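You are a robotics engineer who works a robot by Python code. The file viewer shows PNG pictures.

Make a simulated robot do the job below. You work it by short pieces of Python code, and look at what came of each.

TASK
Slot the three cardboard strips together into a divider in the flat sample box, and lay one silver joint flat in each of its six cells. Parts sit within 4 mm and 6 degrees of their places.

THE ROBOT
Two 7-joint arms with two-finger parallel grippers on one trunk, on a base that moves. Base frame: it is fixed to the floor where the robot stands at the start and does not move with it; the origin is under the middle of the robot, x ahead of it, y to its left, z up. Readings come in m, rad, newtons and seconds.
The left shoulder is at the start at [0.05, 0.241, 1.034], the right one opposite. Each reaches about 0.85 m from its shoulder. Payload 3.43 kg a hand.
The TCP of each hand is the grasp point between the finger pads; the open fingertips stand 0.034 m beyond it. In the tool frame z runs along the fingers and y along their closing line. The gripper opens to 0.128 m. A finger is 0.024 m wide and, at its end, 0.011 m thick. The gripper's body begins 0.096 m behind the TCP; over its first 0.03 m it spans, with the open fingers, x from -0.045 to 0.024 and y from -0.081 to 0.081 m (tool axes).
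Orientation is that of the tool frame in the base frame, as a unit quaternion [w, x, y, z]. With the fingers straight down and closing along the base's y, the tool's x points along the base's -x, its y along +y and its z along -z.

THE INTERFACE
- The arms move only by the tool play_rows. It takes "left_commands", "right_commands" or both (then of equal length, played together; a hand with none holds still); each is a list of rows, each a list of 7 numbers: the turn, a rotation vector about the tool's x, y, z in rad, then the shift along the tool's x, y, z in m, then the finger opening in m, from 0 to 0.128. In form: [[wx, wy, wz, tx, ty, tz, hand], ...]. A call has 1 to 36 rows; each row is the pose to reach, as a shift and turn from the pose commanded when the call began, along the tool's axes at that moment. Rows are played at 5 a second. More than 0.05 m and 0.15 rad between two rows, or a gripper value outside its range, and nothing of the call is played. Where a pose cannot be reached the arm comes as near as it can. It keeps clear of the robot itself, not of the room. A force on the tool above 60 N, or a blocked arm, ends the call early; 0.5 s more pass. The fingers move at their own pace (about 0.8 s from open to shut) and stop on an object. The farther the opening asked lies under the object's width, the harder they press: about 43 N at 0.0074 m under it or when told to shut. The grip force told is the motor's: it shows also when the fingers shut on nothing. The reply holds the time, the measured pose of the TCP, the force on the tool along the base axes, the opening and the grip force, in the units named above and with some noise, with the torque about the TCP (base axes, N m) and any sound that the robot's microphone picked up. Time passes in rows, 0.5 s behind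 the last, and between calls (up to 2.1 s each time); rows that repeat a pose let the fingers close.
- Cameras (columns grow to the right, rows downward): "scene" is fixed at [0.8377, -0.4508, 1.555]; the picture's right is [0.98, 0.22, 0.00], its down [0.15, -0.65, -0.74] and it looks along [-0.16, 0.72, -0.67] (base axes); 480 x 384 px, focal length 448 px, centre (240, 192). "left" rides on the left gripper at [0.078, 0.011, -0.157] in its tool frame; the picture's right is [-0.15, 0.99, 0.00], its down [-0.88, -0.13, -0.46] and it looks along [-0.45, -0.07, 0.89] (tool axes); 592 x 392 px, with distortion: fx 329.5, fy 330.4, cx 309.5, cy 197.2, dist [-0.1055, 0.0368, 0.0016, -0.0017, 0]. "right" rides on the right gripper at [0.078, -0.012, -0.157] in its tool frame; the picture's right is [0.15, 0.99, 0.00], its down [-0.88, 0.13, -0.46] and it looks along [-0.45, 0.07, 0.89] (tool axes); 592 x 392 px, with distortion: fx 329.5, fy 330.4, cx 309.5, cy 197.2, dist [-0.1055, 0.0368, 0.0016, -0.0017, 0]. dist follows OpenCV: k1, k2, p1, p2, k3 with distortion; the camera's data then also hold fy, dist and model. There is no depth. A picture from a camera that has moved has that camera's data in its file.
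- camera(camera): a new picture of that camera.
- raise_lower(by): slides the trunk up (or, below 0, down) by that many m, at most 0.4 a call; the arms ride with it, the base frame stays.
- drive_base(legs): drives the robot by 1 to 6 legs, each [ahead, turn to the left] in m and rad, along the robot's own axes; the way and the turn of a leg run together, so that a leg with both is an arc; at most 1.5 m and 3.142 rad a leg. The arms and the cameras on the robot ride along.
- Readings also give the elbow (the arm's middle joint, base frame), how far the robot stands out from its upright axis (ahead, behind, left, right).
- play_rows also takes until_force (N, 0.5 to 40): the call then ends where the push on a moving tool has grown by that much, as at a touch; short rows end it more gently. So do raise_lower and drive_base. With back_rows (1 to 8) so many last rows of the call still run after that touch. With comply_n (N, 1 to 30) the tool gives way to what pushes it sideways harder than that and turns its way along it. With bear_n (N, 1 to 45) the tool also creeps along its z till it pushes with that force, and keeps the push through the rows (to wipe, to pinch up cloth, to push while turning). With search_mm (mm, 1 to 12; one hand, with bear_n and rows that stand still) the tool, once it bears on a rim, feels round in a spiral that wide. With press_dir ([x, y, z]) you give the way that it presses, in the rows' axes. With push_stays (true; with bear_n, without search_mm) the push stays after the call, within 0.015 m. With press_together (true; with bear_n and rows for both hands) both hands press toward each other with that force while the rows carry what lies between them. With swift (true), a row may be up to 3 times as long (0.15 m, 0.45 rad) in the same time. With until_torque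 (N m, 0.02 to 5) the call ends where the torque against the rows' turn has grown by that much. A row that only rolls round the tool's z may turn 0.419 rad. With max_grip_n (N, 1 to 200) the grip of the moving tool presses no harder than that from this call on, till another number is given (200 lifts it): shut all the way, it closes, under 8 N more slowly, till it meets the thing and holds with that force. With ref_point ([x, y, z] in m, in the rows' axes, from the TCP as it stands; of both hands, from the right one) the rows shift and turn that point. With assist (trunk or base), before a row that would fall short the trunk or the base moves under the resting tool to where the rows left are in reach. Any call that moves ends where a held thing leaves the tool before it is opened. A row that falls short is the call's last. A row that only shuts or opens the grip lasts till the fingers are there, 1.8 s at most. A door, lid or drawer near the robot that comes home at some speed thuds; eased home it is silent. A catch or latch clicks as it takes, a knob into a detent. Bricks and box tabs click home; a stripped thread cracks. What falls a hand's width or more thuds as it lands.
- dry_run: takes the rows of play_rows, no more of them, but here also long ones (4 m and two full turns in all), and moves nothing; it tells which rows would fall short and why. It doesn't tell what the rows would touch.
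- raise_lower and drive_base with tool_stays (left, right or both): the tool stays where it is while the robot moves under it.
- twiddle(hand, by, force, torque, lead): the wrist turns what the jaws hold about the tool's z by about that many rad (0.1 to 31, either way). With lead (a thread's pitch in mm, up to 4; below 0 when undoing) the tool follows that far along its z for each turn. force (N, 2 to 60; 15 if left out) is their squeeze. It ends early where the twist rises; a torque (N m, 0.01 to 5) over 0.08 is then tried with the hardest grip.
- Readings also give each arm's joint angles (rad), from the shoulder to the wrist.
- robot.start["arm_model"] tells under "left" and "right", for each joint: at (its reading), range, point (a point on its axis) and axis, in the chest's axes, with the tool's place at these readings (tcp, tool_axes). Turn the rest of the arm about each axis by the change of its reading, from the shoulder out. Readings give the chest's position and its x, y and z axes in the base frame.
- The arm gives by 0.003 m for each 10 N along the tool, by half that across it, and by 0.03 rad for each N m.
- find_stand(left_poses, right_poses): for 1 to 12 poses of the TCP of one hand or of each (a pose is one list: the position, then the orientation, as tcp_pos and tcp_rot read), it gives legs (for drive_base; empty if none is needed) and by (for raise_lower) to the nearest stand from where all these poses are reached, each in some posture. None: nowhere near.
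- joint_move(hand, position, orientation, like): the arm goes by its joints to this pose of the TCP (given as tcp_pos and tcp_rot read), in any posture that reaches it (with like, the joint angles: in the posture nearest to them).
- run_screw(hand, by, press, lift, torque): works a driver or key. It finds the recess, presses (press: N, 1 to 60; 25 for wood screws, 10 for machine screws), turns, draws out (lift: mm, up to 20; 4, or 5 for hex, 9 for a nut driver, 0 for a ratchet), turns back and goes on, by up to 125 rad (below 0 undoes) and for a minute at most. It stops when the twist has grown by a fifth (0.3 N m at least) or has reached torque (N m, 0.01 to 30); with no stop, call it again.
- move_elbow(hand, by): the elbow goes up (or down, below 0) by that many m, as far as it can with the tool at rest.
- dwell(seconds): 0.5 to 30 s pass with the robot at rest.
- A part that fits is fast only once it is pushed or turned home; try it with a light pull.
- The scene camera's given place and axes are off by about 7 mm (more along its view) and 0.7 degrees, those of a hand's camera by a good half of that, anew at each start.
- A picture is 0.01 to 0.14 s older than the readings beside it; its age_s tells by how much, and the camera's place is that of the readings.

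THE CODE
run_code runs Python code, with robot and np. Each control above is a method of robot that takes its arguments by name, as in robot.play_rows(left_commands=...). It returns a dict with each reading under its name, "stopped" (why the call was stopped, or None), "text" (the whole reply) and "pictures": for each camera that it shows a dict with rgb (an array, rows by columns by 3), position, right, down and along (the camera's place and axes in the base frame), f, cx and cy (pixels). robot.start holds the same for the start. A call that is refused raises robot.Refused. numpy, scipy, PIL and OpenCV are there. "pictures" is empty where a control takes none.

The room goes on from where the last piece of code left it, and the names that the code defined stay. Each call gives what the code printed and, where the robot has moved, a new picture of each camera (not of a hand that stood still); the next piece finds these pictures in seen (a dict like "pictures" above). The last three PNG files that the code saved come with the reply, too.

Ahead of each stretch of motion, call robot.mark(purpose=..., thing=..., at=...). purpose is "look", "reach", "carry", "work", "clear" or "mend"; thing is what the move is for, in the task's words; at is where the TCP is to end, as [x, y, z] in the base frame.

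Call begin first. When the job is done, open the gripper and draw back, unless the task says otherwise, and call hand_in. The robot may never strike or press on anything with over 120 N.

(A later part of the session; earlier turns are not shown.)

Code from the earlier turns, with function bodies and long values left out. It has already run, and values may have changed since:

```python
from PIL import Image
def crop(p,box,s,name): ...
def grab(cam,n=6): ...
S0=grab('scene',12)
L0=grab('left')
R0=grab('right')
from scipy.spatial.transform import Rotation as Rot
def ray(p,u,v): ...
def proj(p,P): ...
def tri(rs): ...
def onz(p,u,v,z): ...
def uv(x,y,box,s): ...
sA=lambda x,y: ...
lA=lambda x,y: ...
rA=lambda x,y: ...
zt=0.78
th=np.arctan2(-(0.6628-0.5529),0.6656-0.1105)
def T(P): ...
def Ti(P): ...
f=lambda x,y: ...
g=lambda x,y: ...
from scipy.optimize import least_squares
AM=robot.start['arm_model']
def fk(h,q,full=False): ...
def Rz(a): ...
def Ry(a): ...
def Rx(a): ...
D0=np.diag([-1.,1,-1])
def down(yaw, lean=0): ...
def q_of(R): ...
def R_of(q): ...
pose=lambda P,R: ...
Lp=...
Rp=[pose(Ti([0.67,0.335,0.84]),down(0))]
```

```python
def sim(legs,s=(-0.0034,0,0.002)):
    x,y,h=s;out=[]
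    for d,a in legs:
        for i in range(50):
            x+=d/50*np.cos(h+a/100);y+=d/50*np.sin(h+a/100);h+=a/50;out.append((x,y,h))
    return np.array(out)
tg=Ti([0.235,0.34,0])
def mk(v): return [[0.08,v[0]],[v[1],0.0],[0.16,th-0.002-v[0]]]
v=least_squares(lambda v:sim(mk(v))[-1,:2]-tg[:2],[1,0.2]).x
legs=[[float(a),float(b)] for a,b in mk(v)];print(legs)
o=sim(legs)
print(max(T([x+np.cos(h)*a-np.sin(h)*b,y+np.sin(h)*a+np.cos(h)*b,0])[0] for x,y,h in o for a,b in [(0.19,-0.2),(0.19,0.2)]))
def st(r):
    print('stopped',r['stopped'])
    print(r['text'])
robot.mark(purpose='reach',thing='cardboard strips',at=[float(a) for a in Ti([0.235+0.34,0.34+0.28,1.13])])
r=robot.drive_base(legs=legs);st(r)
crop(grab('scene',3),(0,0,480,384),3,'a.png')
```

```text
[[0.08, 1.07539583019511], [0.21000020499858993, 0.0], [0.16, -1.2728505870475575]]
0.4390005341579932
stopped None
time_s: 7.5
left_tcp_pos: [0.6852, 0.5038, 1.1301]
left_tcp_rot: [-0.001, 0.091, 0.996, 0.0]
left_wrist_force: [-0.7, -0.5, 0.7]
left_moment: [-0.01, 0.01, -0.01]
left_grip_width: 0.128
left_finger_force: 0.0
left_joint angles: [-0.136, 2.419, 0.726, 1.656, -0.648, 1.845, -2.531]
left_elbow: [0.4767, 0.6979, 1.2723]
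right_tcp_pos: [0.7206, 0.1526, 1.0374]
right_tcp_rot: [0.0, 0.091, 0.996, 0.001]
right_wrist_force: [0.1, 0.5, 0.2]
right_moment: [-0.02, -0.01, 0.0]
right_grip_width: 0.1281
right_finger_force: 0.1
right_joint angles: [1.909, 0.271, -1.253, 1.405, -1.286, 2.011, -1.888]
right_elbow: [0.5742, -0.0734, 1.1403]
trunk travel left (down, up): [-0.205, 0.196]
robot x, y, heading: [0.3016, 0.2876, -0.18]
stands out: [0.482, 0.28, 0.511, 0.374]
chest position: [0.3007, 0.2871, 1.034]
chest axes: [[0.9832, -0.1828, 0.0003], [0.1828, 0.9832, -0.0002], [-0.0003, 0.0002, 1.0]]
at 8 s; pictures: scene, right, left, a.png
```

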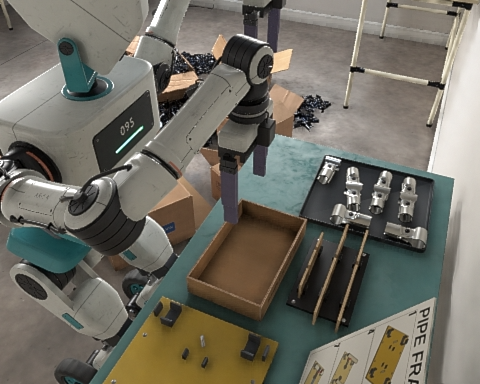

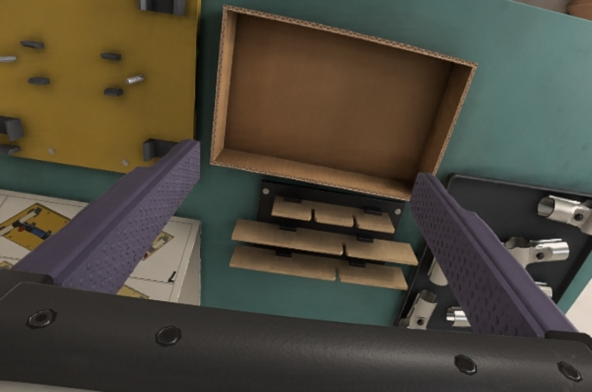

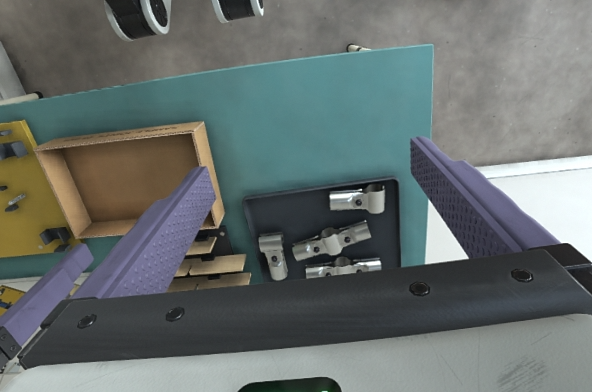

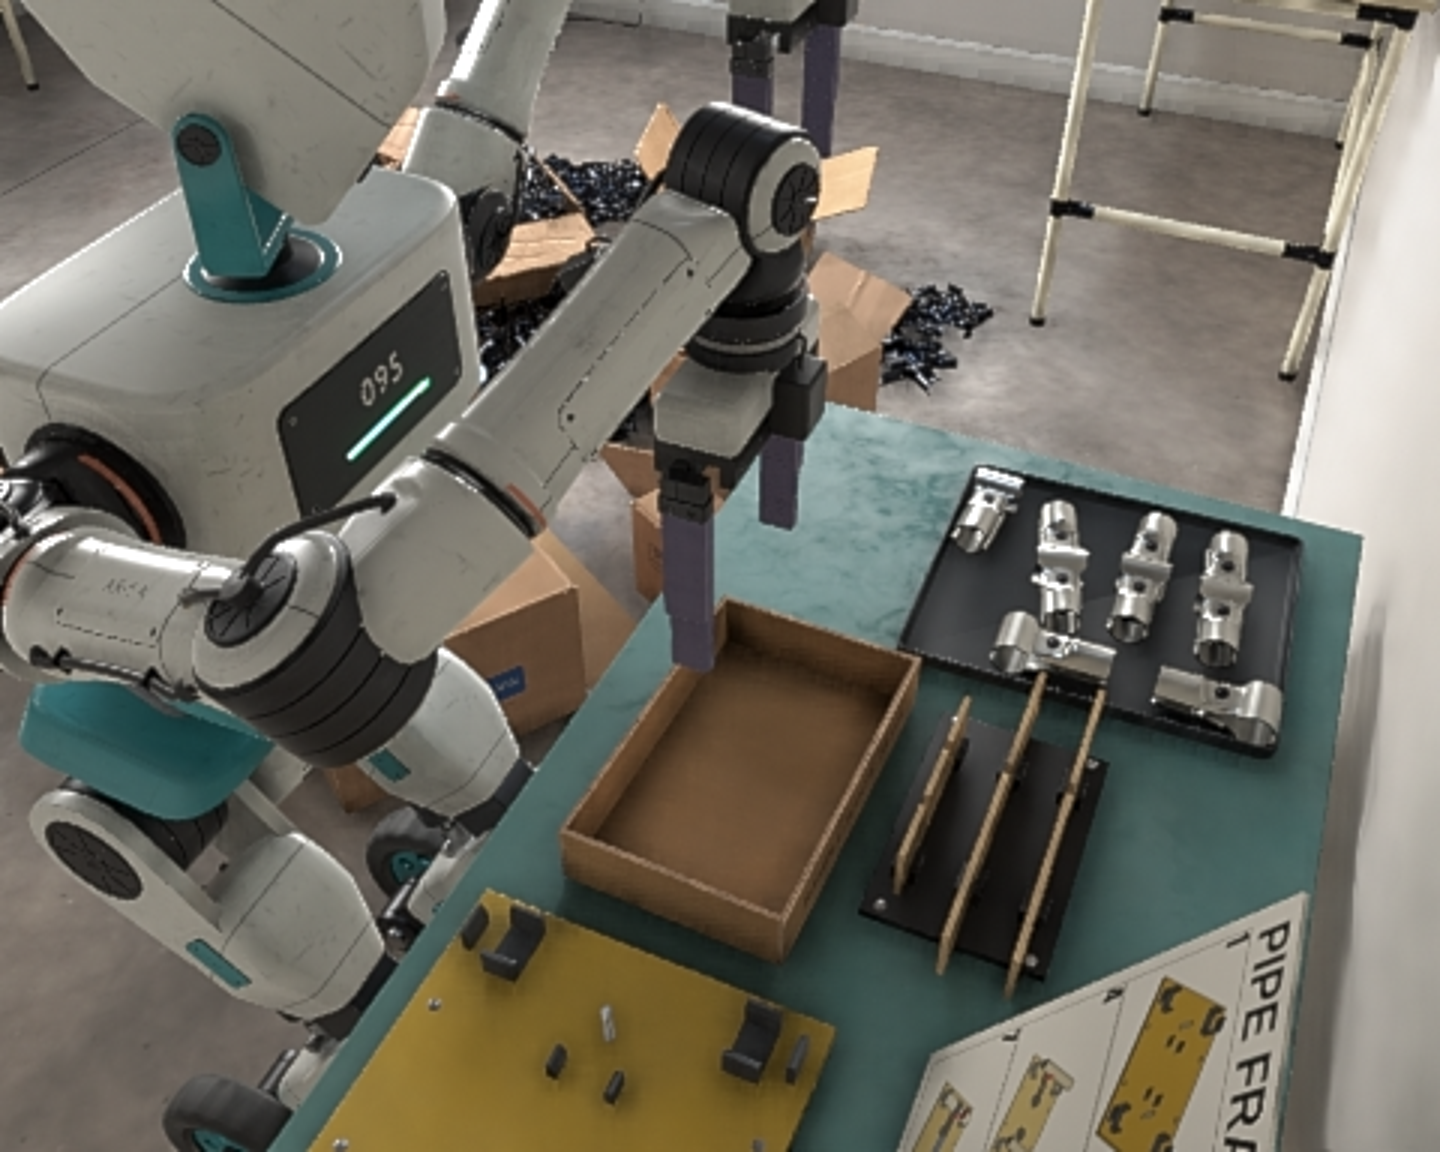

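```python
rd1=r
S1=grab('scene',6);L1=grab('left',10);R1=grab('right',10)
crop(R1,(220,170,430,300),7,'a.png')
crop(R1,(195,0,490,210),5,'b.png')
crop(L1,(230,165,410,290),8,'c.png')
for k in range(3):
    p=robot.camera(camera='right')['pictures']['right'];print(p['position'],p['along'],p['right'])
print(R1['position'],L1['position'])
```

```text
[0.6417 0.154  1.1942] [ 0.4556 -0.0173 -0.89  ] [ 0.0361  0.9993 -0.0009]
[0.6417 0.154  1.1942] [ 0.4556 -0.0173 -0.89  ] [ 0.0361  0.9993 -0.0009]
[0.6417 0.154  1.1942] [ 0.4556 -0.0173 -0.89  ] [ 0.0361  0.9993 -0.0009]
[0.6417 0.154  1.1942] [0.6105 0.5293 1.2869]
at 8 s; pictures: a.png, b.png, c.png
```

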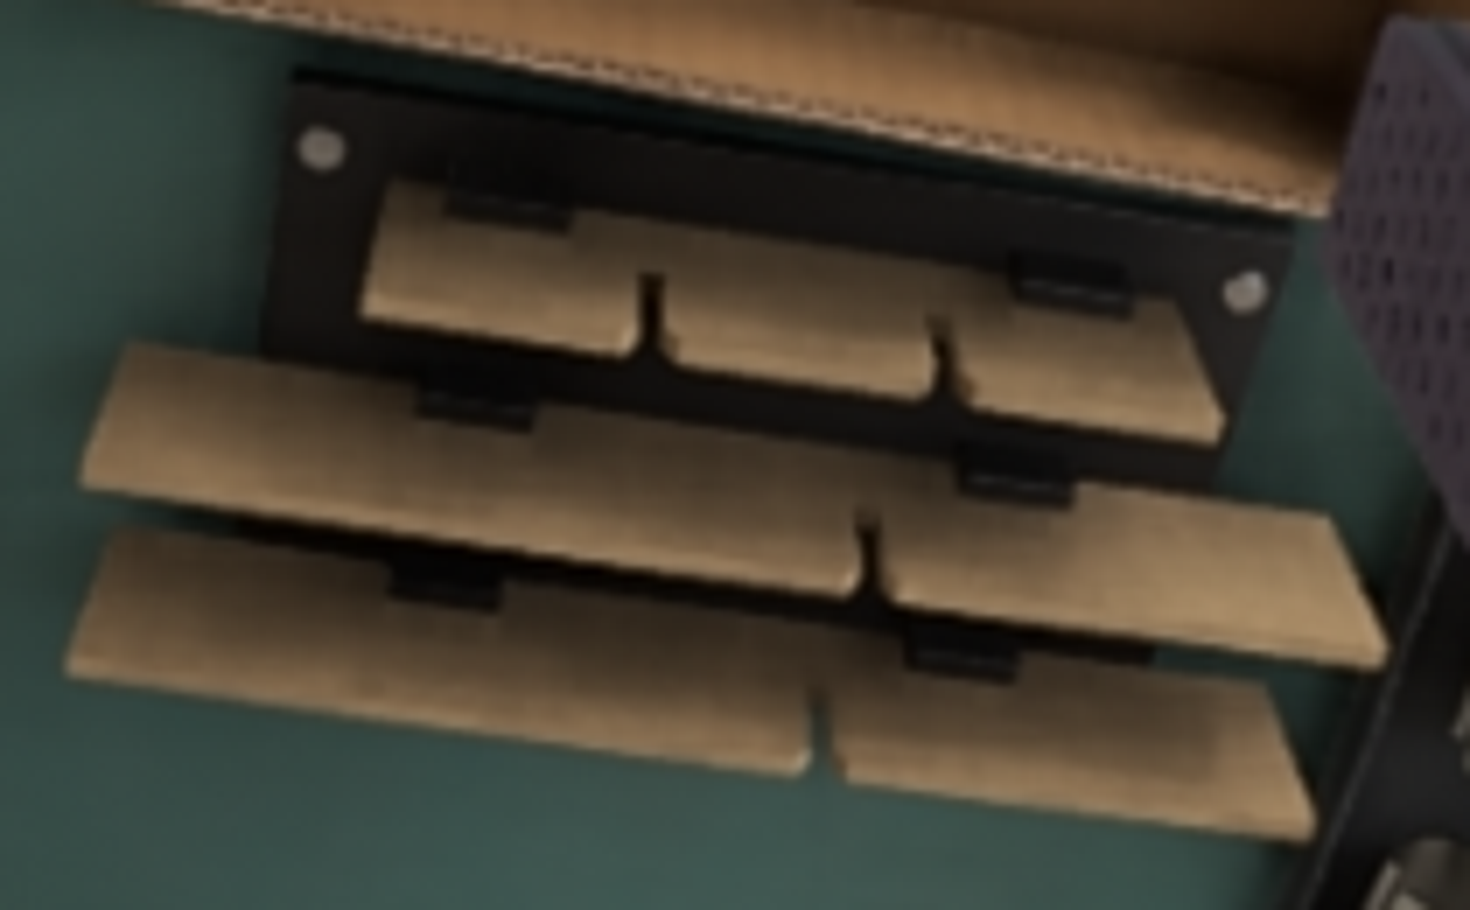

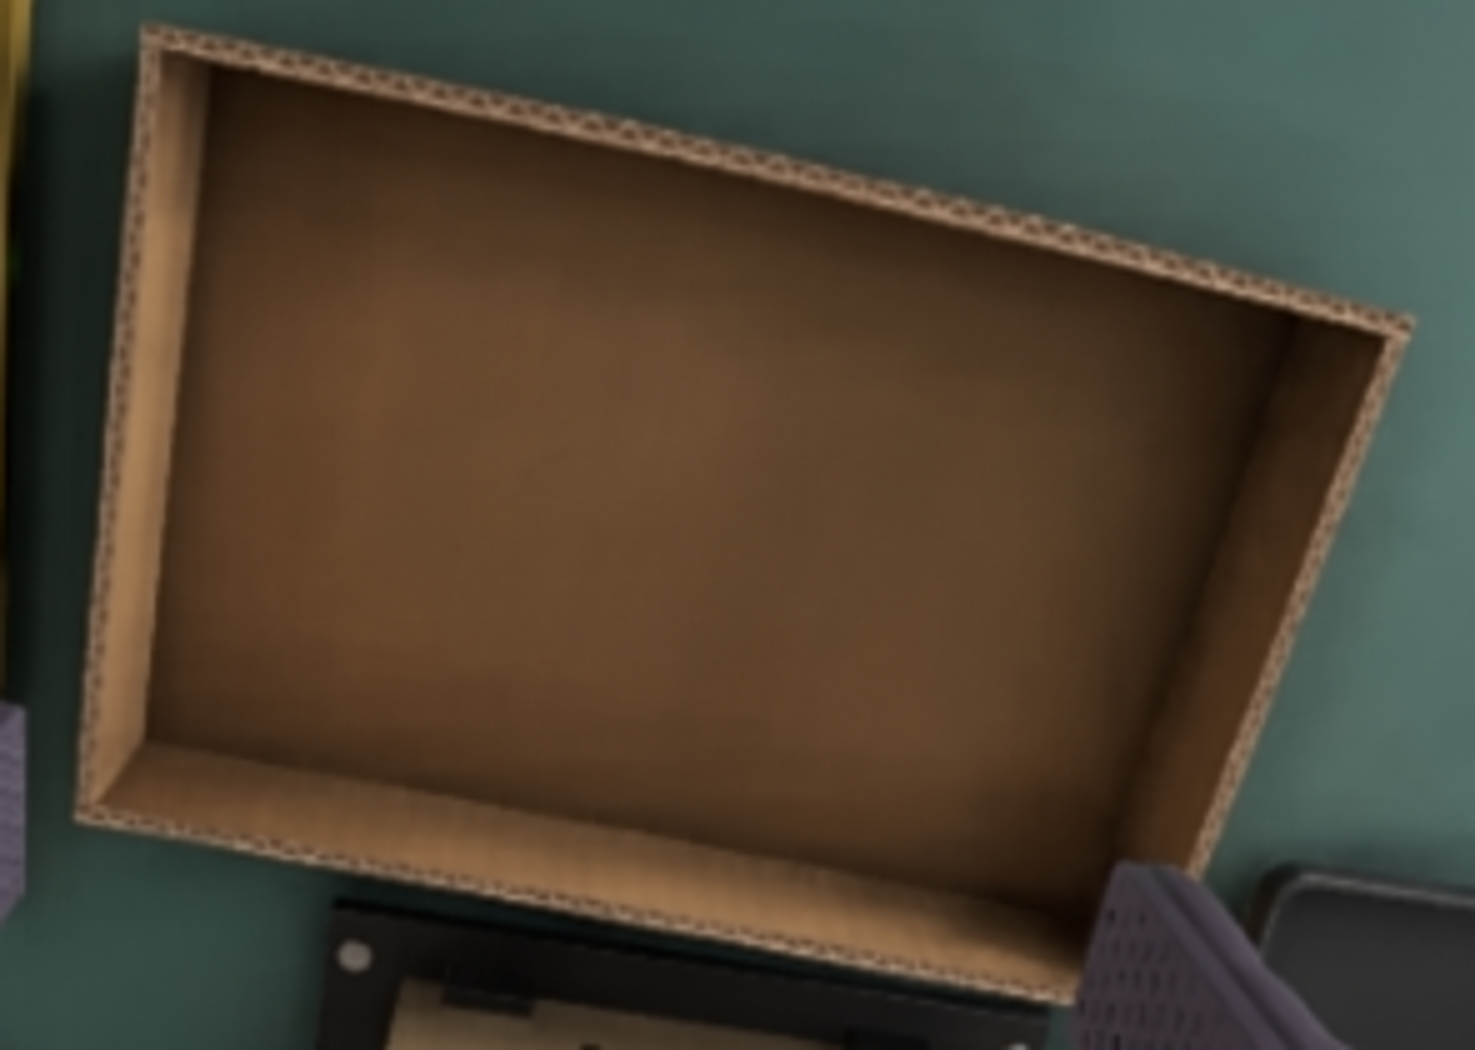

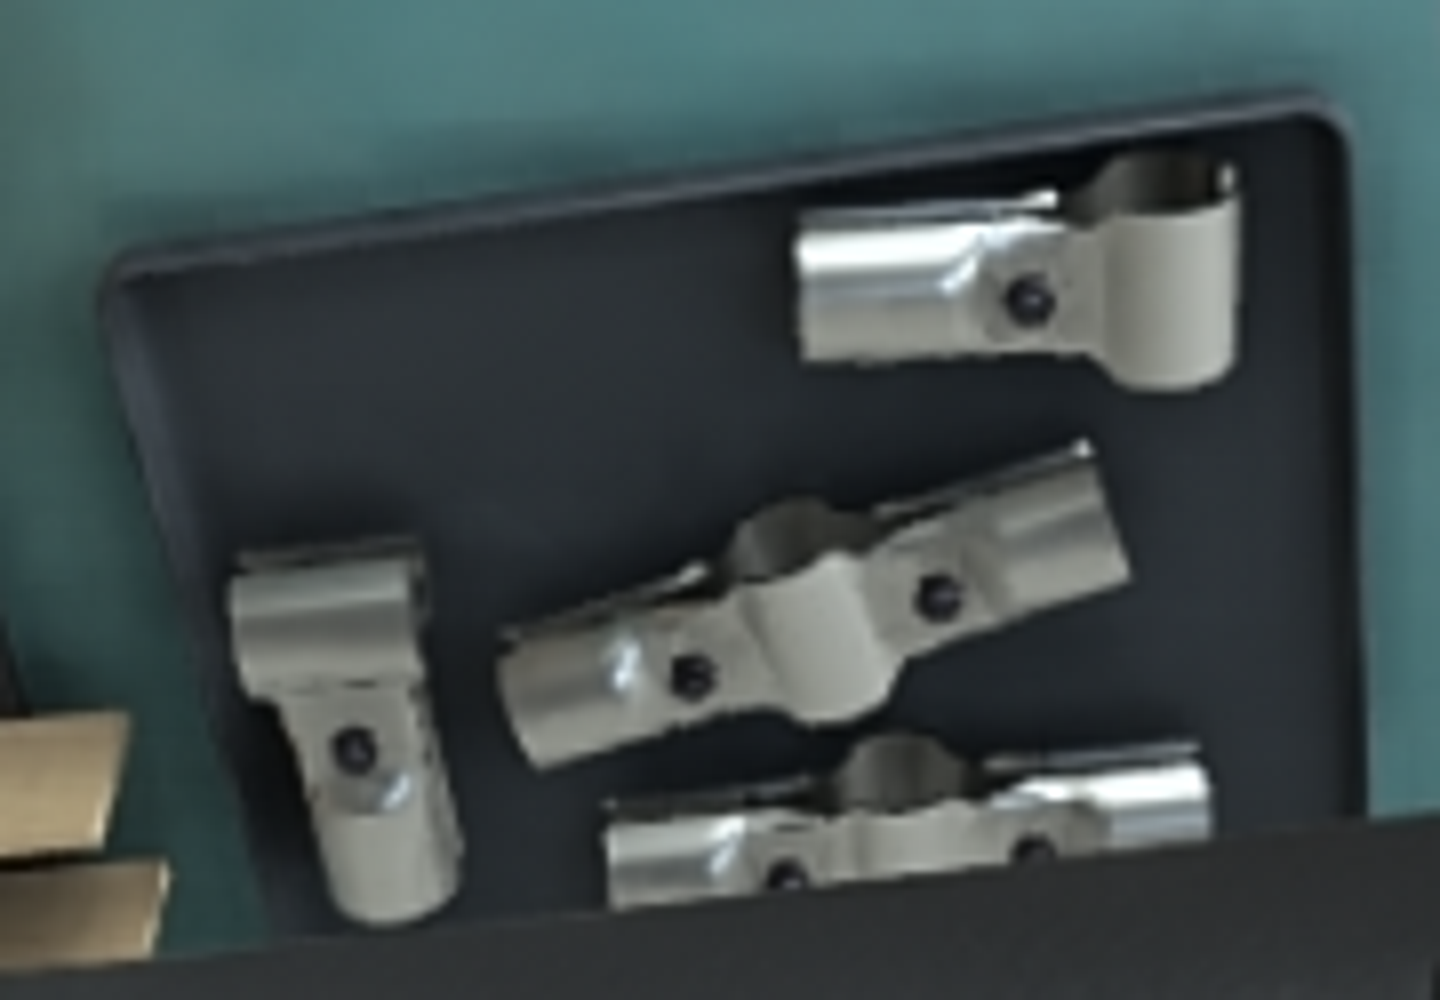

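```python
def chest(r): return np.array(r['chest position']),np.array(r['chest axes']).T
C,CR=chest(rd1);print(T(C))
def onplane(p,u,v,P0,n):
    o,d=ray(p,u,v);return o+d*((P0-o)@n)/(d@n)
Pc=onplane(S1,*g(375,400),C,CR[:,1]);print('screen',CR.T@(Pc-C))
for xy in [(275,420),(450,270),(465,400),(455,200),(480,380)]:
    print(CR.T@(onplane(S1,*g(*xy),Pc,CR[:,0])-C))
def ik(h,P,R,C,CR,q0,w=0.02):
    Pl=CR.T@(P-C);Rl=CR.T@R;rg=np.array(AM[h]['range']);q0=np.clip(q0,rg[:,0]+.06,rg[:,1]-.06)
    def res(q):
        p,Q=fk(h,q);return np.r_[(p-Pl)*10,Rot.from_matrix(Q.T@Rl).as_rotvec()*2,w*(q-q0)]
    s=least_squares(res,q0,bounds=(rg[:,0]+.05,rg[:,1]-.05));p,Q,pts=fk(h,s.x,True)
    return s.x,np.linalg.norm(p-Pl),T(C+CR@pts[3])
Cn=Ti([0.275,0.33,1.034]);CRn=Rz(th-0.45)
q=np.array(rd1['left_joint angles'])
for n,P,yaw in [('hover',[0.8,0.42,1.0],-1.0),('l1',[0.85,0.39,0.85],-np.pi/2),('l2',[0.89,0.39,0.85],-np.pi/2),('l2',[0.89,0.39,0.92],-np.pi/2),('p1',[0.647,0.365,0.92],-np.pi/2),('p1',[0.647,0.365,0.845],-np.pi/2),('cell',[0.62,0.39,0.86],-np.pi/2),('cell',[0.62,0.26,0.86],-np.pi/2),('j1',[0.75,0.67,0.82],-np.pi/2),('j4',[0.96,0.63,0.82],-np.pi/2),('j6',[0.975,0.515,0.82],0),('j6',[0.975,0.515,0.93],0)]:
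    q,e,el=ik('left',Ti(P),down(yaw),Cn,CRn,q);print(n,q,round(e,4),el)
```

```text
[0.2392 0.34   1.034 ]
screen [ 0.1246 -0.     -0.025 ]
[ 0.1246 -0.0972  0.0213]
[0.1246 0.1111 0.0206]
[ 0.1246  0.1049 -0.0916]
[0.1246 0.13   0.0679]
[ 0.1246  0.1288 -0.0874]
hover [-0.9938  2.1697  1.4465  1.6723 -1.2047  1.886  -2.952 ] 0.0001 [0.677  0.6756 1.1362]
l1 [-0.9522  2.3014  0.8968  1.9879 -1.571   1.2742 -2.952 ] 0.037 [0.6877 0.6433 1.1505]
l2 [-0.8075  2.4301  0.6168  1.9359 -1.5708  1.0221 -2.952 ] 0.04 [0.677  0.6187 1.1898]
l2 [-1.0926  2.2657  1.2664  1.8429 -1.5699  1.5628 -2.952 ] 0.0518 [0.6961 0.6453 1.1268]
p1 [-1.0447  2.2113  1.4586  2.2478 -1.1325  1.619  -2.952 ] 0.0 [0.6856 0.6623 1.1331]
p1 [-1.1019  2.2115  1.2478  2.3293 -1.3284  1.4282 -2.9258] 0.0 [0.6918 0.6599 1.1189]
cell [-1.0346  2.1297  1.2745  2.4471 -1.2658  1.4667 -2.8852] 0.0 [0.6774 0.6841 1.1212]
cell [-1.1019  2.5156  1.3068  2.174  -1.2494  1.3113 -2.7952] 0.0121 [0.7102 0.5719 1.148 ]
j1 [-0.3106  2.5156 -0.9436  1.9336 -2.8123 -0.6102 -2.4706] 0.0402 [0.5862 0.6638 1.2607]
j4 [-1.1019  2.5156 -0.4581  0.7244 -2.8123 -1.3451 -1.9661] 0.0235 [0.712  0.5964 1.1292]
j6 [-1.0147  2.5156 -0.2327  0.9447 -2.8123 -1.143  -0.351 ] 0.0344 [0.7049 0.596  1.1487]
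j6 [-1.1019  2.5156 -0.2316  0.3828 -2.8123 -1.709  -0.1844] 0.0511 [0.7131 0.592  1.129 ]
at 8 s; pictures: none, as the robot has not moved
```

```python
rng=np.random.default_rng(0)
def allik(h,P,R,C,CR,n=25):
    rg=np.array(AM[h]['range']);out=[]
    for i in range(n):
        q,e,el=ik(h,P,R,C,CR,rng.uniform(rg[:,0],rg[:,1]),0.003)
        if e<5e-4: out.append((q,el))
    return out
for q,el in allik('left',Ti([0.85,0.39,0.9]),down(-np.pi/2),Cn,CRn,40): print(q,el)
```

```text
[ 2.4078  0.6888 -2.5156  1.5813 -0.9362  1.2949  2.5179] [0.6664 0.6176 1.2064]
[ 2.4068 -0.3514  2.5156  1.5797 -2.4273 -1.161  -1.7689] [0.5723 0.3479 1.2421]
[ 2.4068 -0.3514  2.5156  1.5797 -2.4273 -1.161  -1.7689] [0.5723 0.3479 1.2421]
[-0.8938  2.3309  0.908   1.5813 -1.122   1.444   2.6092] [0.6828 0.6383 1.1654]
[ 1.4839  0.8673 -1.1178  1.5813 -1.6273  1.9571  2.7107] [0.7156 0.6346 1.024 ]
[-0.6828  2.5156  0.5182  1.5817  2.2947 -1.2348 -0.6742] [0.6586 0.6053 1.2225]
[ 1.484   0.8673 -1.1183  1.5816  1.5146 -1.9571 -0.4305] [0.7156 0.6346 1.024 ]
[-0.6828  2.5156  0.5182  1.5813 -0.8468  1.2347  2.467 ] [0.6586 0.6053 1.2225]
[ 2.0452  0.8856 -1.9241  1.5813 -1.2773  1.5916  2.6666] [0.6958 0.648  1.124 ]
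[-0.859   2.3509  0.851   1.5813 -1.0889  1.415   2.5946] [0.6799 0.6352 1.1734]
[ 2.407  -0.3514  2.5156  1.5799  0.7141  1.1605  1.3725] [0.5723 0.3479 1.2422]
[ 1.484   0.8673 -1.1183  1.5816  1.5146 -1.9571 -0.4305] [0.7156 0.6346 1.024 ]
[ 2.4078  0.6888 -2.5156  1.5813 -0.9362  1.2949  2.5179] [0.6664 0.6176 1.2064]
[ 2.407  -0.3514  2.5156  1.5799  0.7141  1.1605  1.3725] [0.5723 0.3479 1.2422]
[ 2.4068 -0.3514  2.5156  1.5797 -2.4273 -1.161  -1.7689] [0.5723 0.3479 1.2421]
[-1.1019  2.2546  1.2252  1.5817  1.8608 -1.5952 -0.4735] [0.6961 0.6481 1.123 ]
[ 2.407  -0.3514  2.5156  1.58    0.7141  1.1605  1.3725] [0.5723 0.3479 1.2422]
[-0.6919  2.503   0.5385  1.5813 -0.8647  1.2462  2.4775] [0.6602 0.6078 1.2194]
[ 1.4839  0.8673 -1.1178  1.5813 -1.6273  1.9571  2.7107] [0.7156 0.6346 1.024 ]
[-0.778   2.4103  0.7098  1.5813 -0.9978  1.3407  2.5505] [0.6718 0.6253 1.1939]
[-0.6828  2.5156  0.5182  1.5813 -0.8468  1.2347  2.467 ] [0.6586 0.6053 1.2225]
[ 1.639   0.902  -1.3447  1.5816  1.6179 -1.8498 -0.4299] [0.7116 0.6436 1.0525]
at 8 s; pictures: none, as the robot has not moved
```

```python
for n,xy,y in [('pelvis',(215,812),-0.13),('pelvis',(275,748),0.0),('hip',(90,858),-0.17),('thigh',(300,845),-0.11),('thigh',(370,910),-0.11),('thighL',(500,700),0.14)]:
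    print(n,CR.T@(onplane(S1,*g(*xy),C+CR[:,1]*y,CR[:,1])-C)+[0,0,1.034])
Cn=Ti([0.34,0.335,1.034]);CRn=Rz(th-0.1)
q=np.array(rd1['right_joint angles'])
RT=Rz(th)
for n,P,R in [('l1',[0.85,0.295,0.95],down(np.pi/2)),('l1',[0.85,0.295,0.845],down(np.pi/2)),('p1',[0.647,0.27,0.92],down(np.pi/2)),('p1',[0.647,0.27,0.845],down(np.pi/2)),('l2',[0.89,0.295,0.92],down(np.pi/2)),('l2',[0.89,0.295,0.845],down(np.pi/2)),('s',[0.8,0.34,0.845],down(np.pi/2))]+[('ho',[0.72,0.33,1.0],RT@Rx(a)@RT.T@down(np.pi/2)) for a in (0.5,1,1.57)]:
    q,e,el=ik('right',Ti(P),R,Cn,CRn,q);print(n,q,round(e,4),el)
print()
for yaw in (0,np.pi/2,np.pi):
  q=np.array([1.9,0.9,-1.7,1.6,-1.3,1.6,-2.1+yaw])
  for n,P,R in [('ho',[0.72,0.33,1.0],RT@Rx(-a)@RT.T@down(yaw)) for a in (0,0.5,1,1.57)]:
    q,e,el=ik('left',Ti(P),R,Cn,CRn,q);print(n,q,round(e,4),el)
```

```text
pelvis [-0.0348 -0.13    0.6133]
pelvis [-0.0912 -0.      0.5333]
hip [-0.1762 -0.17    0.5198]
thigh [ 0.031  -0.11    0.5762]
thigh [ 0.0915 -0.11    0.5113]
thighL [0.0847 0.14   0.5394]
l1 [ 1.8545  0.1944 -1.49    1.6442 -1.5708  1.6285 -2.952 ] 0.054 [0.6554 0.0205 1.1217]
l1 [ 1.9956  0.1489 -1.9768  1.7426 -1.5711  1.1385 -2.952 ] 0.0398 [0.6465 0.0339 1.1543]
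p1 [ 1.5666  0.266  -1.1406  2.056  -1.3815  1.9571 -2.952 ] 0.0059 [ 0.6617 -0.0039  1.0411]
p1 [ 1.4422  0.2994 -1.2889  2.133  -1.5707  1.8612 -2.952 ] 0.0073 [ 0.6569 -0.0126  1.0008]
l2 [ 1.9981  0.1744 -1.8063  1.6391 -1.5712  1.3001 -2.952 ] 0.0531 [0.6436 0.0274 1.1576]
l2 [ 2.068   0.0904 -2.1243  1.6805 -1.571   0.9637 -2.952 ] 0.0436 [0.6409 0.0513 1.1727]
s [ 1.8335  0.0946 -1.7341  1.7093 -1.5703  1.3821 -2.952 ] 0.0329 [0.6638 0.0505 1.1115]
ho [ 1.4035  0.172  -0.7542  1.9179 -1.5698  1.8988 -2.952 ] 0.0255 [0.6661 0.0202 0.9971]
ho [ 1.345   0.5972 -0.9241  2.2082 -1.5713  1.1493 -2.952 ] 0.0269 [ 0.6096 -0.0963  0.9863]
ho [ 1.8485  0.8241 -2.0192  2.0305 -2.5994 -0.5888 -2.1271] 0.0001 [ 0.5607 -0.1459  1.087 ]

ho [ 2.1253  0.3249 -1.5743  1.6738 -1.028   1.6838 -1.6624] 0.0 [0.6759 0.6241 1.1919]
ho [ 1.9696  0.6926 -1.451   1.9564 -1.0669  1.295  -1.7126] 0.0 [0.6616 0.7287 1.1337]
ho [ 1.6879  1.0101 -1.366   2.1601 -1.0151  0.8338 -1.9577] 0.0 [0.6178 0.8029 1.0591]
ho [ 0.8825  1.0762 -0.9043  2.2166 -0.6303  0.5049 -2.6862] 0.0 [0.5718 0.8208 0.9412]
ho [ 2.1253  0.3252 -1.5744  1.6737 -1.0281  1.6839 -0.0919] 0.0 [0.6759 0.6242 1.1919]
ho [ 1.9695  0.6928 -1.4511  1.9563 -1.0669  1.2951 -0.1421] 0.0 [0.6616 0.7288 1.1336]
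ho [ 1.6877  1.0102 -1.3661  2.1599 -1.015   0.8338 -0.3874] 0.0 [0.6178 0.8029 1.0591]
ho [ 0.8824  1.076  -0.9044  2.2163 -0.6302  0.505  -1.1158] 0.0 [0.5718 0.8208 0.9411]
ho [ 2.1254  0.3254 -1.5743  1.6742 -1.028   1.6839  1.4791] 0.0 [0.6758 0.6243 1.1919]
ho [ 1.9696  0.6932 -1.4512  1.9568 -1.0668  1.2949  1.4288] 0.0 [0.6615 0.7289 1.1336]
ho [ 1.6878  1.0105 -1.3663  2.1603 -1.015   0.8336  1.1834] 0.0 [0.6178 0.803  1.0591]
ho [ 0.8821  1.0762 -0.9045  2.2166 -0.6301  0.5048  0.4546] 0.0 [0.5718 0.8208 0.9411]
at 8 s; pictures: none, as the robot has not moved
```

```python
robot.mark(purpose='reach',thing='cardboard strips',at=[float(a) for a in np.array(rd1['right_tcp_pos'])+CR[:,0]*0.115])
r=robot.drive_base(legs=[[0.115,0.01]]);st(r)
rd2=r;C,CR=chest(r);print(T(C))
S2=grab('scene',6);L2=grab('left',10);R2=grab('right',10)
crop(R2,(180,0,592,280),3.5,'a.png')
crop(L2,(0,0,440,290),3.3,'b.png')
```

```text
stopped None
time_s: 9.0
left_tcp_pos: [0.7956, 0.4853, 1.1304]
left_tcp_rot: [0.0, 0.087, 0.996, 0.0]
left_wrist_force: [0.0, 0.7, 0.2]
left_moment: [-0.01, -0.03, 0.0]
left_grip_width: 0.128
left_finger_force: 0.1
left_joint angles: [-0.136, 2.419, 0.726, 1.656, -0.648, 1.845, -2.531]
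left_elbow: [0.585, 0.677, 1.2732]
right_tcp_pos: [0.8344, 0.1366, 1.0371]
right_tcp_rot: [0.0, 0.088, 0.996, -0.001]
right_wrist_force: [0.3, -1.1, 0.3]
right_moment: [0.01, 0.02, -0.01]
right_grip_width: 0.1281
right_finger_force: 0.1
right_joint angles: [1.909, 0.269, -1.253, 1.407, -1.286, 2.011, -1.888]
right_elbow: [0.6888, -0.0926, 1.1405]
trunk travel left (down, up): [-0.205, 0.196]
robot x, y, heading: [0.4097, 0.2699, -0.175]
stands out: [0.482, 0.28, 0.511, 0.374]
chest position: [0.4137, 0.266, 1.033]
chest axes: [[0.9847, -0.1743, -0.0003], [0.1743, 0.9847, 0.0], [0.0003, -0.0001, 1.0]]
[0.3542 0.3413 1.033 ]
at 9 s; pictures: scene, right, left, a.png, b.png
```

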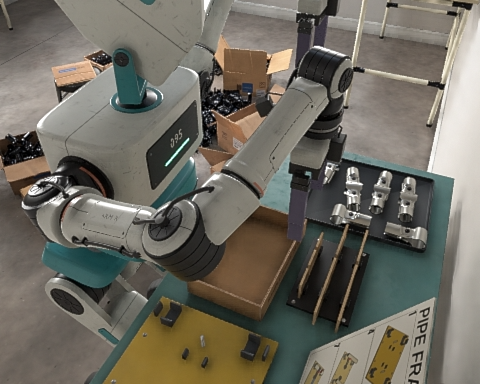

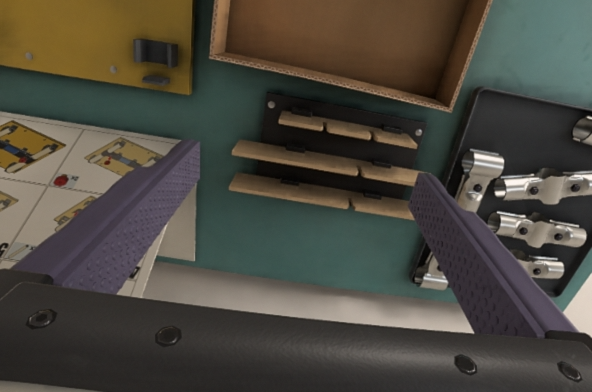

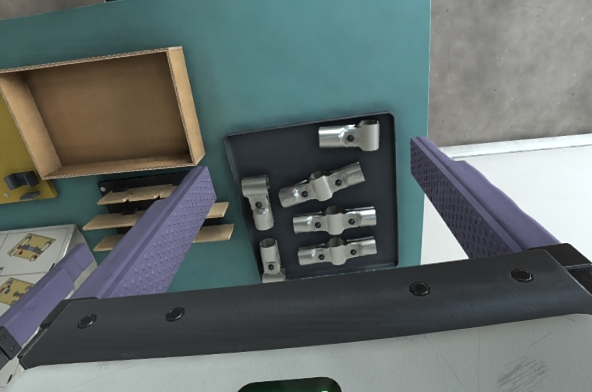

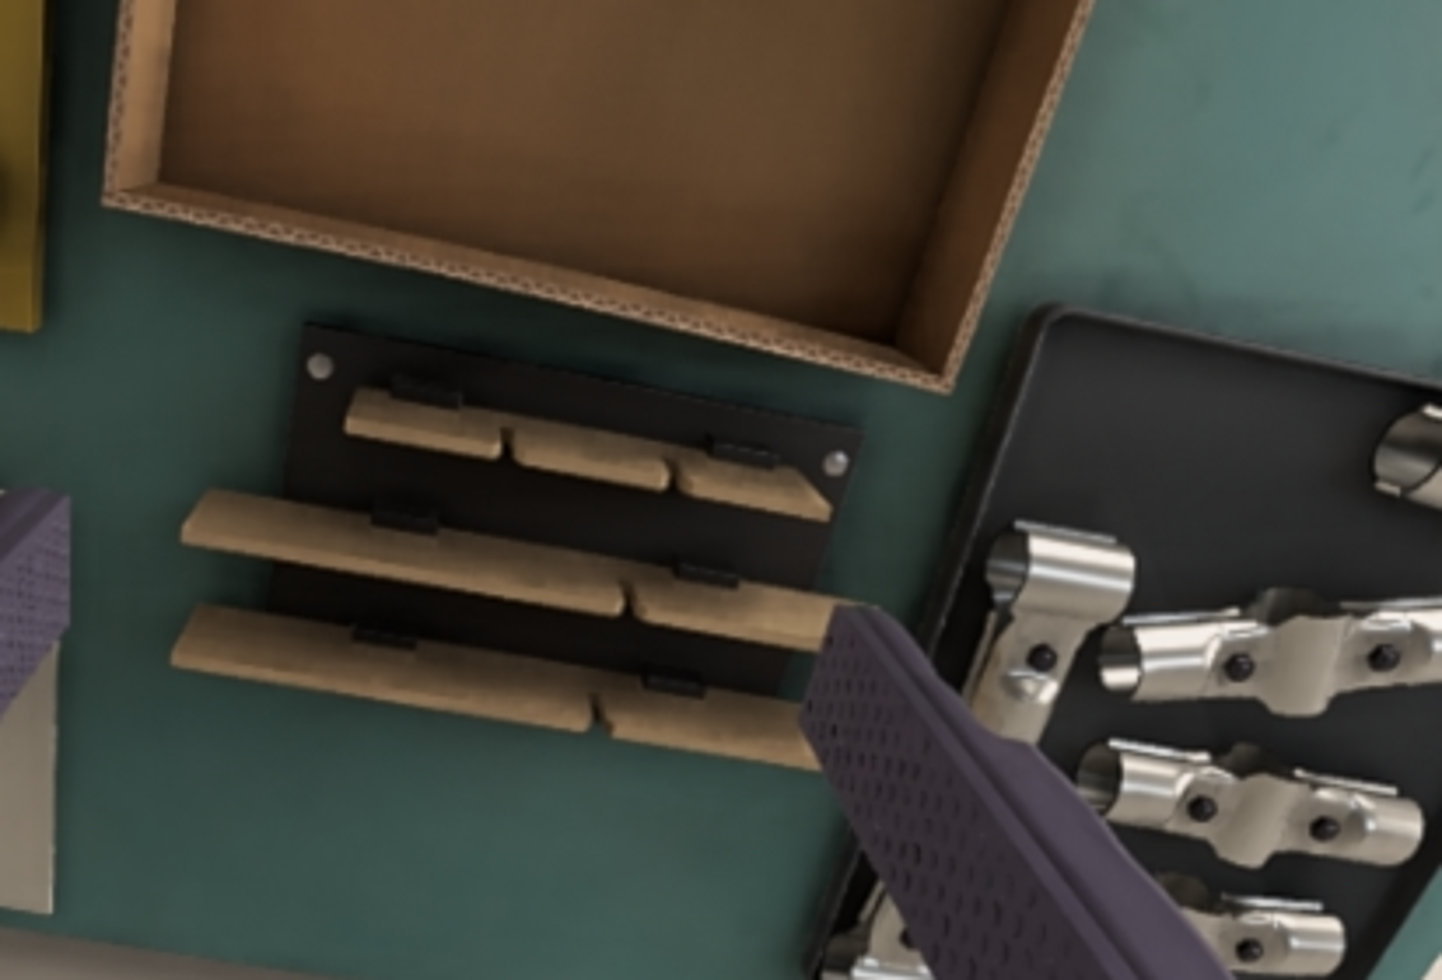

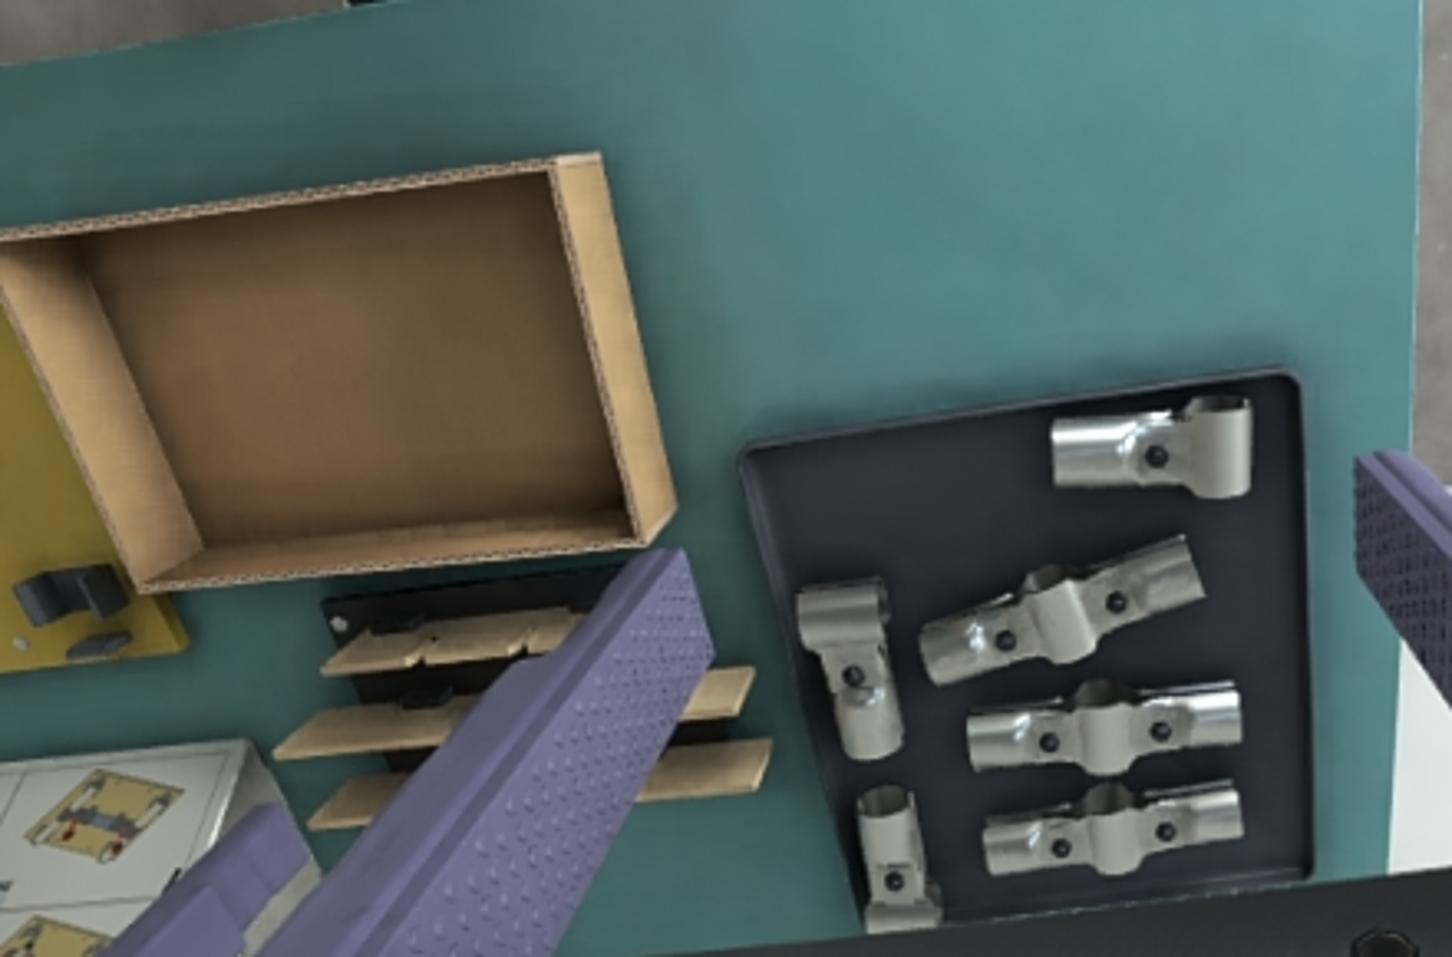

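```python
from scipy.spatial.transform import Slerp
def tcp(r,h): return np.array(r[h+'_tcp_pos'],float),R_of(r[h+'_tcp_rot'])
def camR(p):
    M=np.stack([p['right'],p['down'],p['along']],1);u,s,vt=np.linalg.svd(M);return u@vt
for h in ('left','right'):
    for rr in (robot.start,rd1,rd2):
        if h in rr['pictures']:
            P,R=tcp(rr,h);p=rr['pictures'][h];print(h,R.T@(p['position']-P),Rot.from_matrix(R.T@camR(p)).as_rotvec())
cmd={h:[*tcp(rd2,h),0.128] for h in ('left','right')}
def path(h,wps,n=None,v=0.15,w=0.55,smooth=0.25):
    # wps: list of (P_table,R,grip); smooth path with eased ends
    Ps=[cmd[h][0]]+[Ti(a[0]) for a in wps];Rs=[cmd[h][1]]+[a[1] for a in wps];Gs=[cmd[h][2]]+[a[2] for a in wps]
    d=[max(np.linalg.norm(Ps[i+1]-Ps[i])/v,Rot.from_matrix(Rs[i].T@Rs[i+1]).magnitude()/w,1e-3) for i in range(len(wps))]
    s=np.r_[0,np.cumsum(d)];Tt=s[-1]
    if n is None: n=max(2,int(np.ceil((Tt+0.4)*5)))
    t=np.arange(1,n+1)/n;a=min(0.5,2.0/n)
    u=np.where(t<a,t*t/(2*a),np.where(t>1-a,1-a-(1-t)**2/(2*a),t-a/2))/(1-a)*Tt
    sl=Slerp(s,Rot.from_matrix(Rs));out=[];Ps=np.array(Ps)
    for x in np.clip(u,0,Tt):
        hw=min(smooth,x,Tt-x);xs=np.clip(np.linspace(x-hw,x+hw,9),0,Tt)
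        P=np.array([np.interp(xs,s,Ps[:,k]).mean() for k in range(3)])
        out.append((P,sl(xs).mean().as_matrix(),float(np.interp(x,s,Gs))))
    return out
def rows_of(h,ps):
    P0,R0,_=cmd[h]
    return [[float(x) for x in (*Rot.from_matrix(R0.T@R).as_rotvec(),*(R0.T@(P-P0)),min(0.128,max(0,gp)))] for P,R,gp in ps]
LOG=[]
def show(r,hs):
    print('t',r['time_s'],'stopped:',r['stopped'],'chest',T(r['chest position']))
    for h in hs:
        P,R=tcp(r,h)
        print(h,'T',T(P),'err',T(P-cmd[h][0]),'roterr',T(Rot.from_matrix(R@cmd[h][1].T).as_rotvec()),'F',T(r[h+'_wrist_force']),'M',T(r[h+'_moment']),'grip',r[h+'_grip_width'],r[h+'_finger_force'],'q',r[h+'_joint angles'])
    known=set(rd2.keys())
    for k in r:
        if k not in known: print('  ',k,r[k])
def play(paths,**kw):
    global last
    r=robot.play_rows(**{h+'_commands':rows_of(h,ps) for h,ps in paths.items()},**kw)
    for h,ps in paths.items():
        if r['stopped']: cmd[h]=[*tcp(r,h),ps[-1][2]]
        else: cmd[h]=list(ps[-1])
    last=r;LOG.append(r);show(r,paths.keys());return r
def dry(paths): print(robot.dry_run(**{h+'_commands':rows_of(h,ps) for h,ps in paths.items()})['text'])
def mark(p,t,P): robot.mark(purpose=p,thing=t,at=[float(a) for a in Ti(P)])
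a=lambda x,y:uv(x,y,(220,170),7)
b=lambda x,y:uv(x,y,(0,0),3.3)
print(T(tri([ray(R1,*a(1385,660)),ray(L2,*b(737,712))])[0]),T(tri([ray(R1,*a(80,482)),ray(L2,*b(276,755))])[0]))
ps=path('right',[([0.845,0.385,0.93],down(-np.pi/2),0.034)]);print(len(ps));dry({'right':ps})
```

```text
left [ 0.0781  0.013  -0.1563] [-0.35   -0.4053  1.6804]
right [ 0.078  -0.0118 -0.1572] [-0.3898 -0.3363  1.3926]
[0.857  0.4693 0.834 ] [0.8589 0.2118 0.8254]
17
every row is in reach
at 9 s; pictures: scene
```

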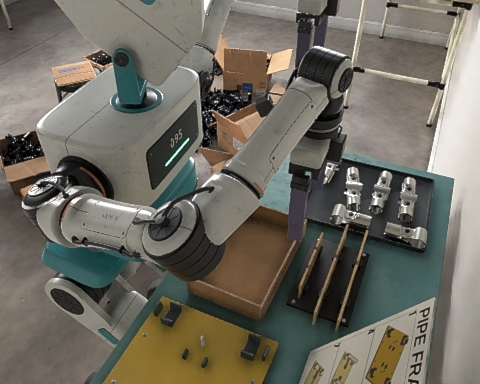

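```python
mark('reach','first long cardboard strip',[0.853,0.395,0.845])
r=play({'right':path('right',[([0.853,0.395,0.93],down(-np.pi/2),0.034)])})
R3=grab('right',10);rd3=r
crop(R3,(0,0,592,320),2.6,'a.png')
```

```text
t 13.1 stopped: None chest [0.3545 0.3412 1.0332]
right T [0.8532 0.3937 0.9294] err [ 0.0002 -0.0013 -0.0006] roterr [-0.      0.     -0.0015] F [-0.3526  0.236  -0.5   ] M [-0.0098 -0.0019 -0.03  ] grip 0.033 0.0 q [1.965, -0.035, -1.758, 1.056, -1.133, 1.597, -0.489]
   right joints allow a turn about the tool's z of [3.665, -2.443]
at 13 s; pictures: scene, right, a.png
```

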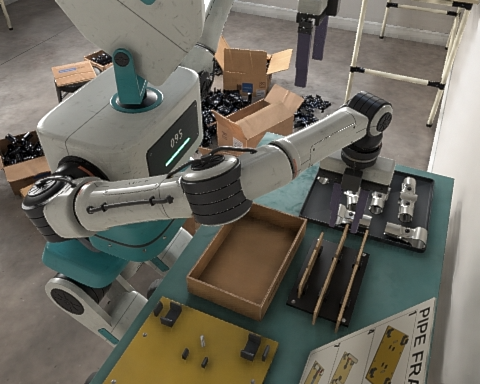

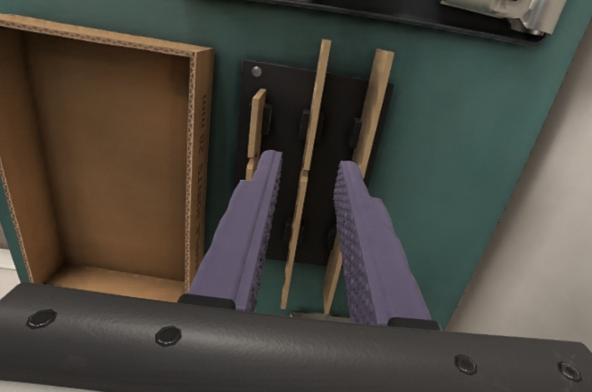

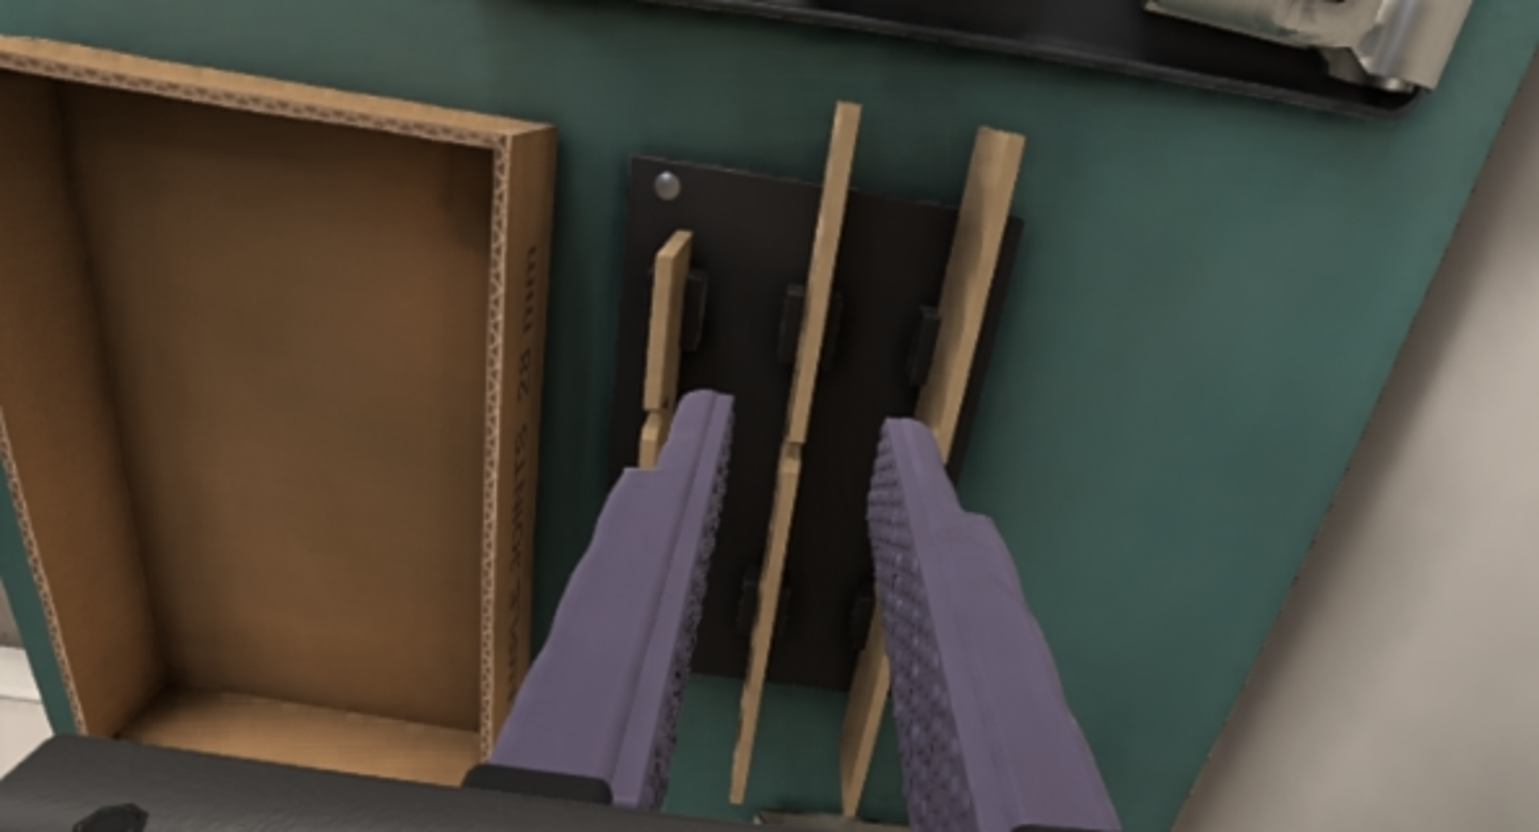

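```python
def tiles(items,s,half,name,cols=4):
    ims=[]
    for p,u,v in items:
        I=Image.fromarray(np.clip(np.asarray(p['rgb'],float)*1.4,0,255).astype(np.uint8)).crop((u-half,v-half,u+half,v+half)).resize((2*half*s,2*half*s),Image.BICUBIC);ims.append(I)
    W=2*half*s;M=Image.new('RGB',(W*cols,W*((len(ims)+cols-1)//cols)))
    for i,I in enumerate(ims): M.paste(I,(W*(i%cols),W*(i//cols)))
    M.save(name)
tiles([(R2,190,160),(R0,420,190),(R3,270,165),(R3,345,175),(L1,205,180),(L2,420,155)],10,25,'a.png',3)
```

```text
at 13 s; pictures: a.png
```

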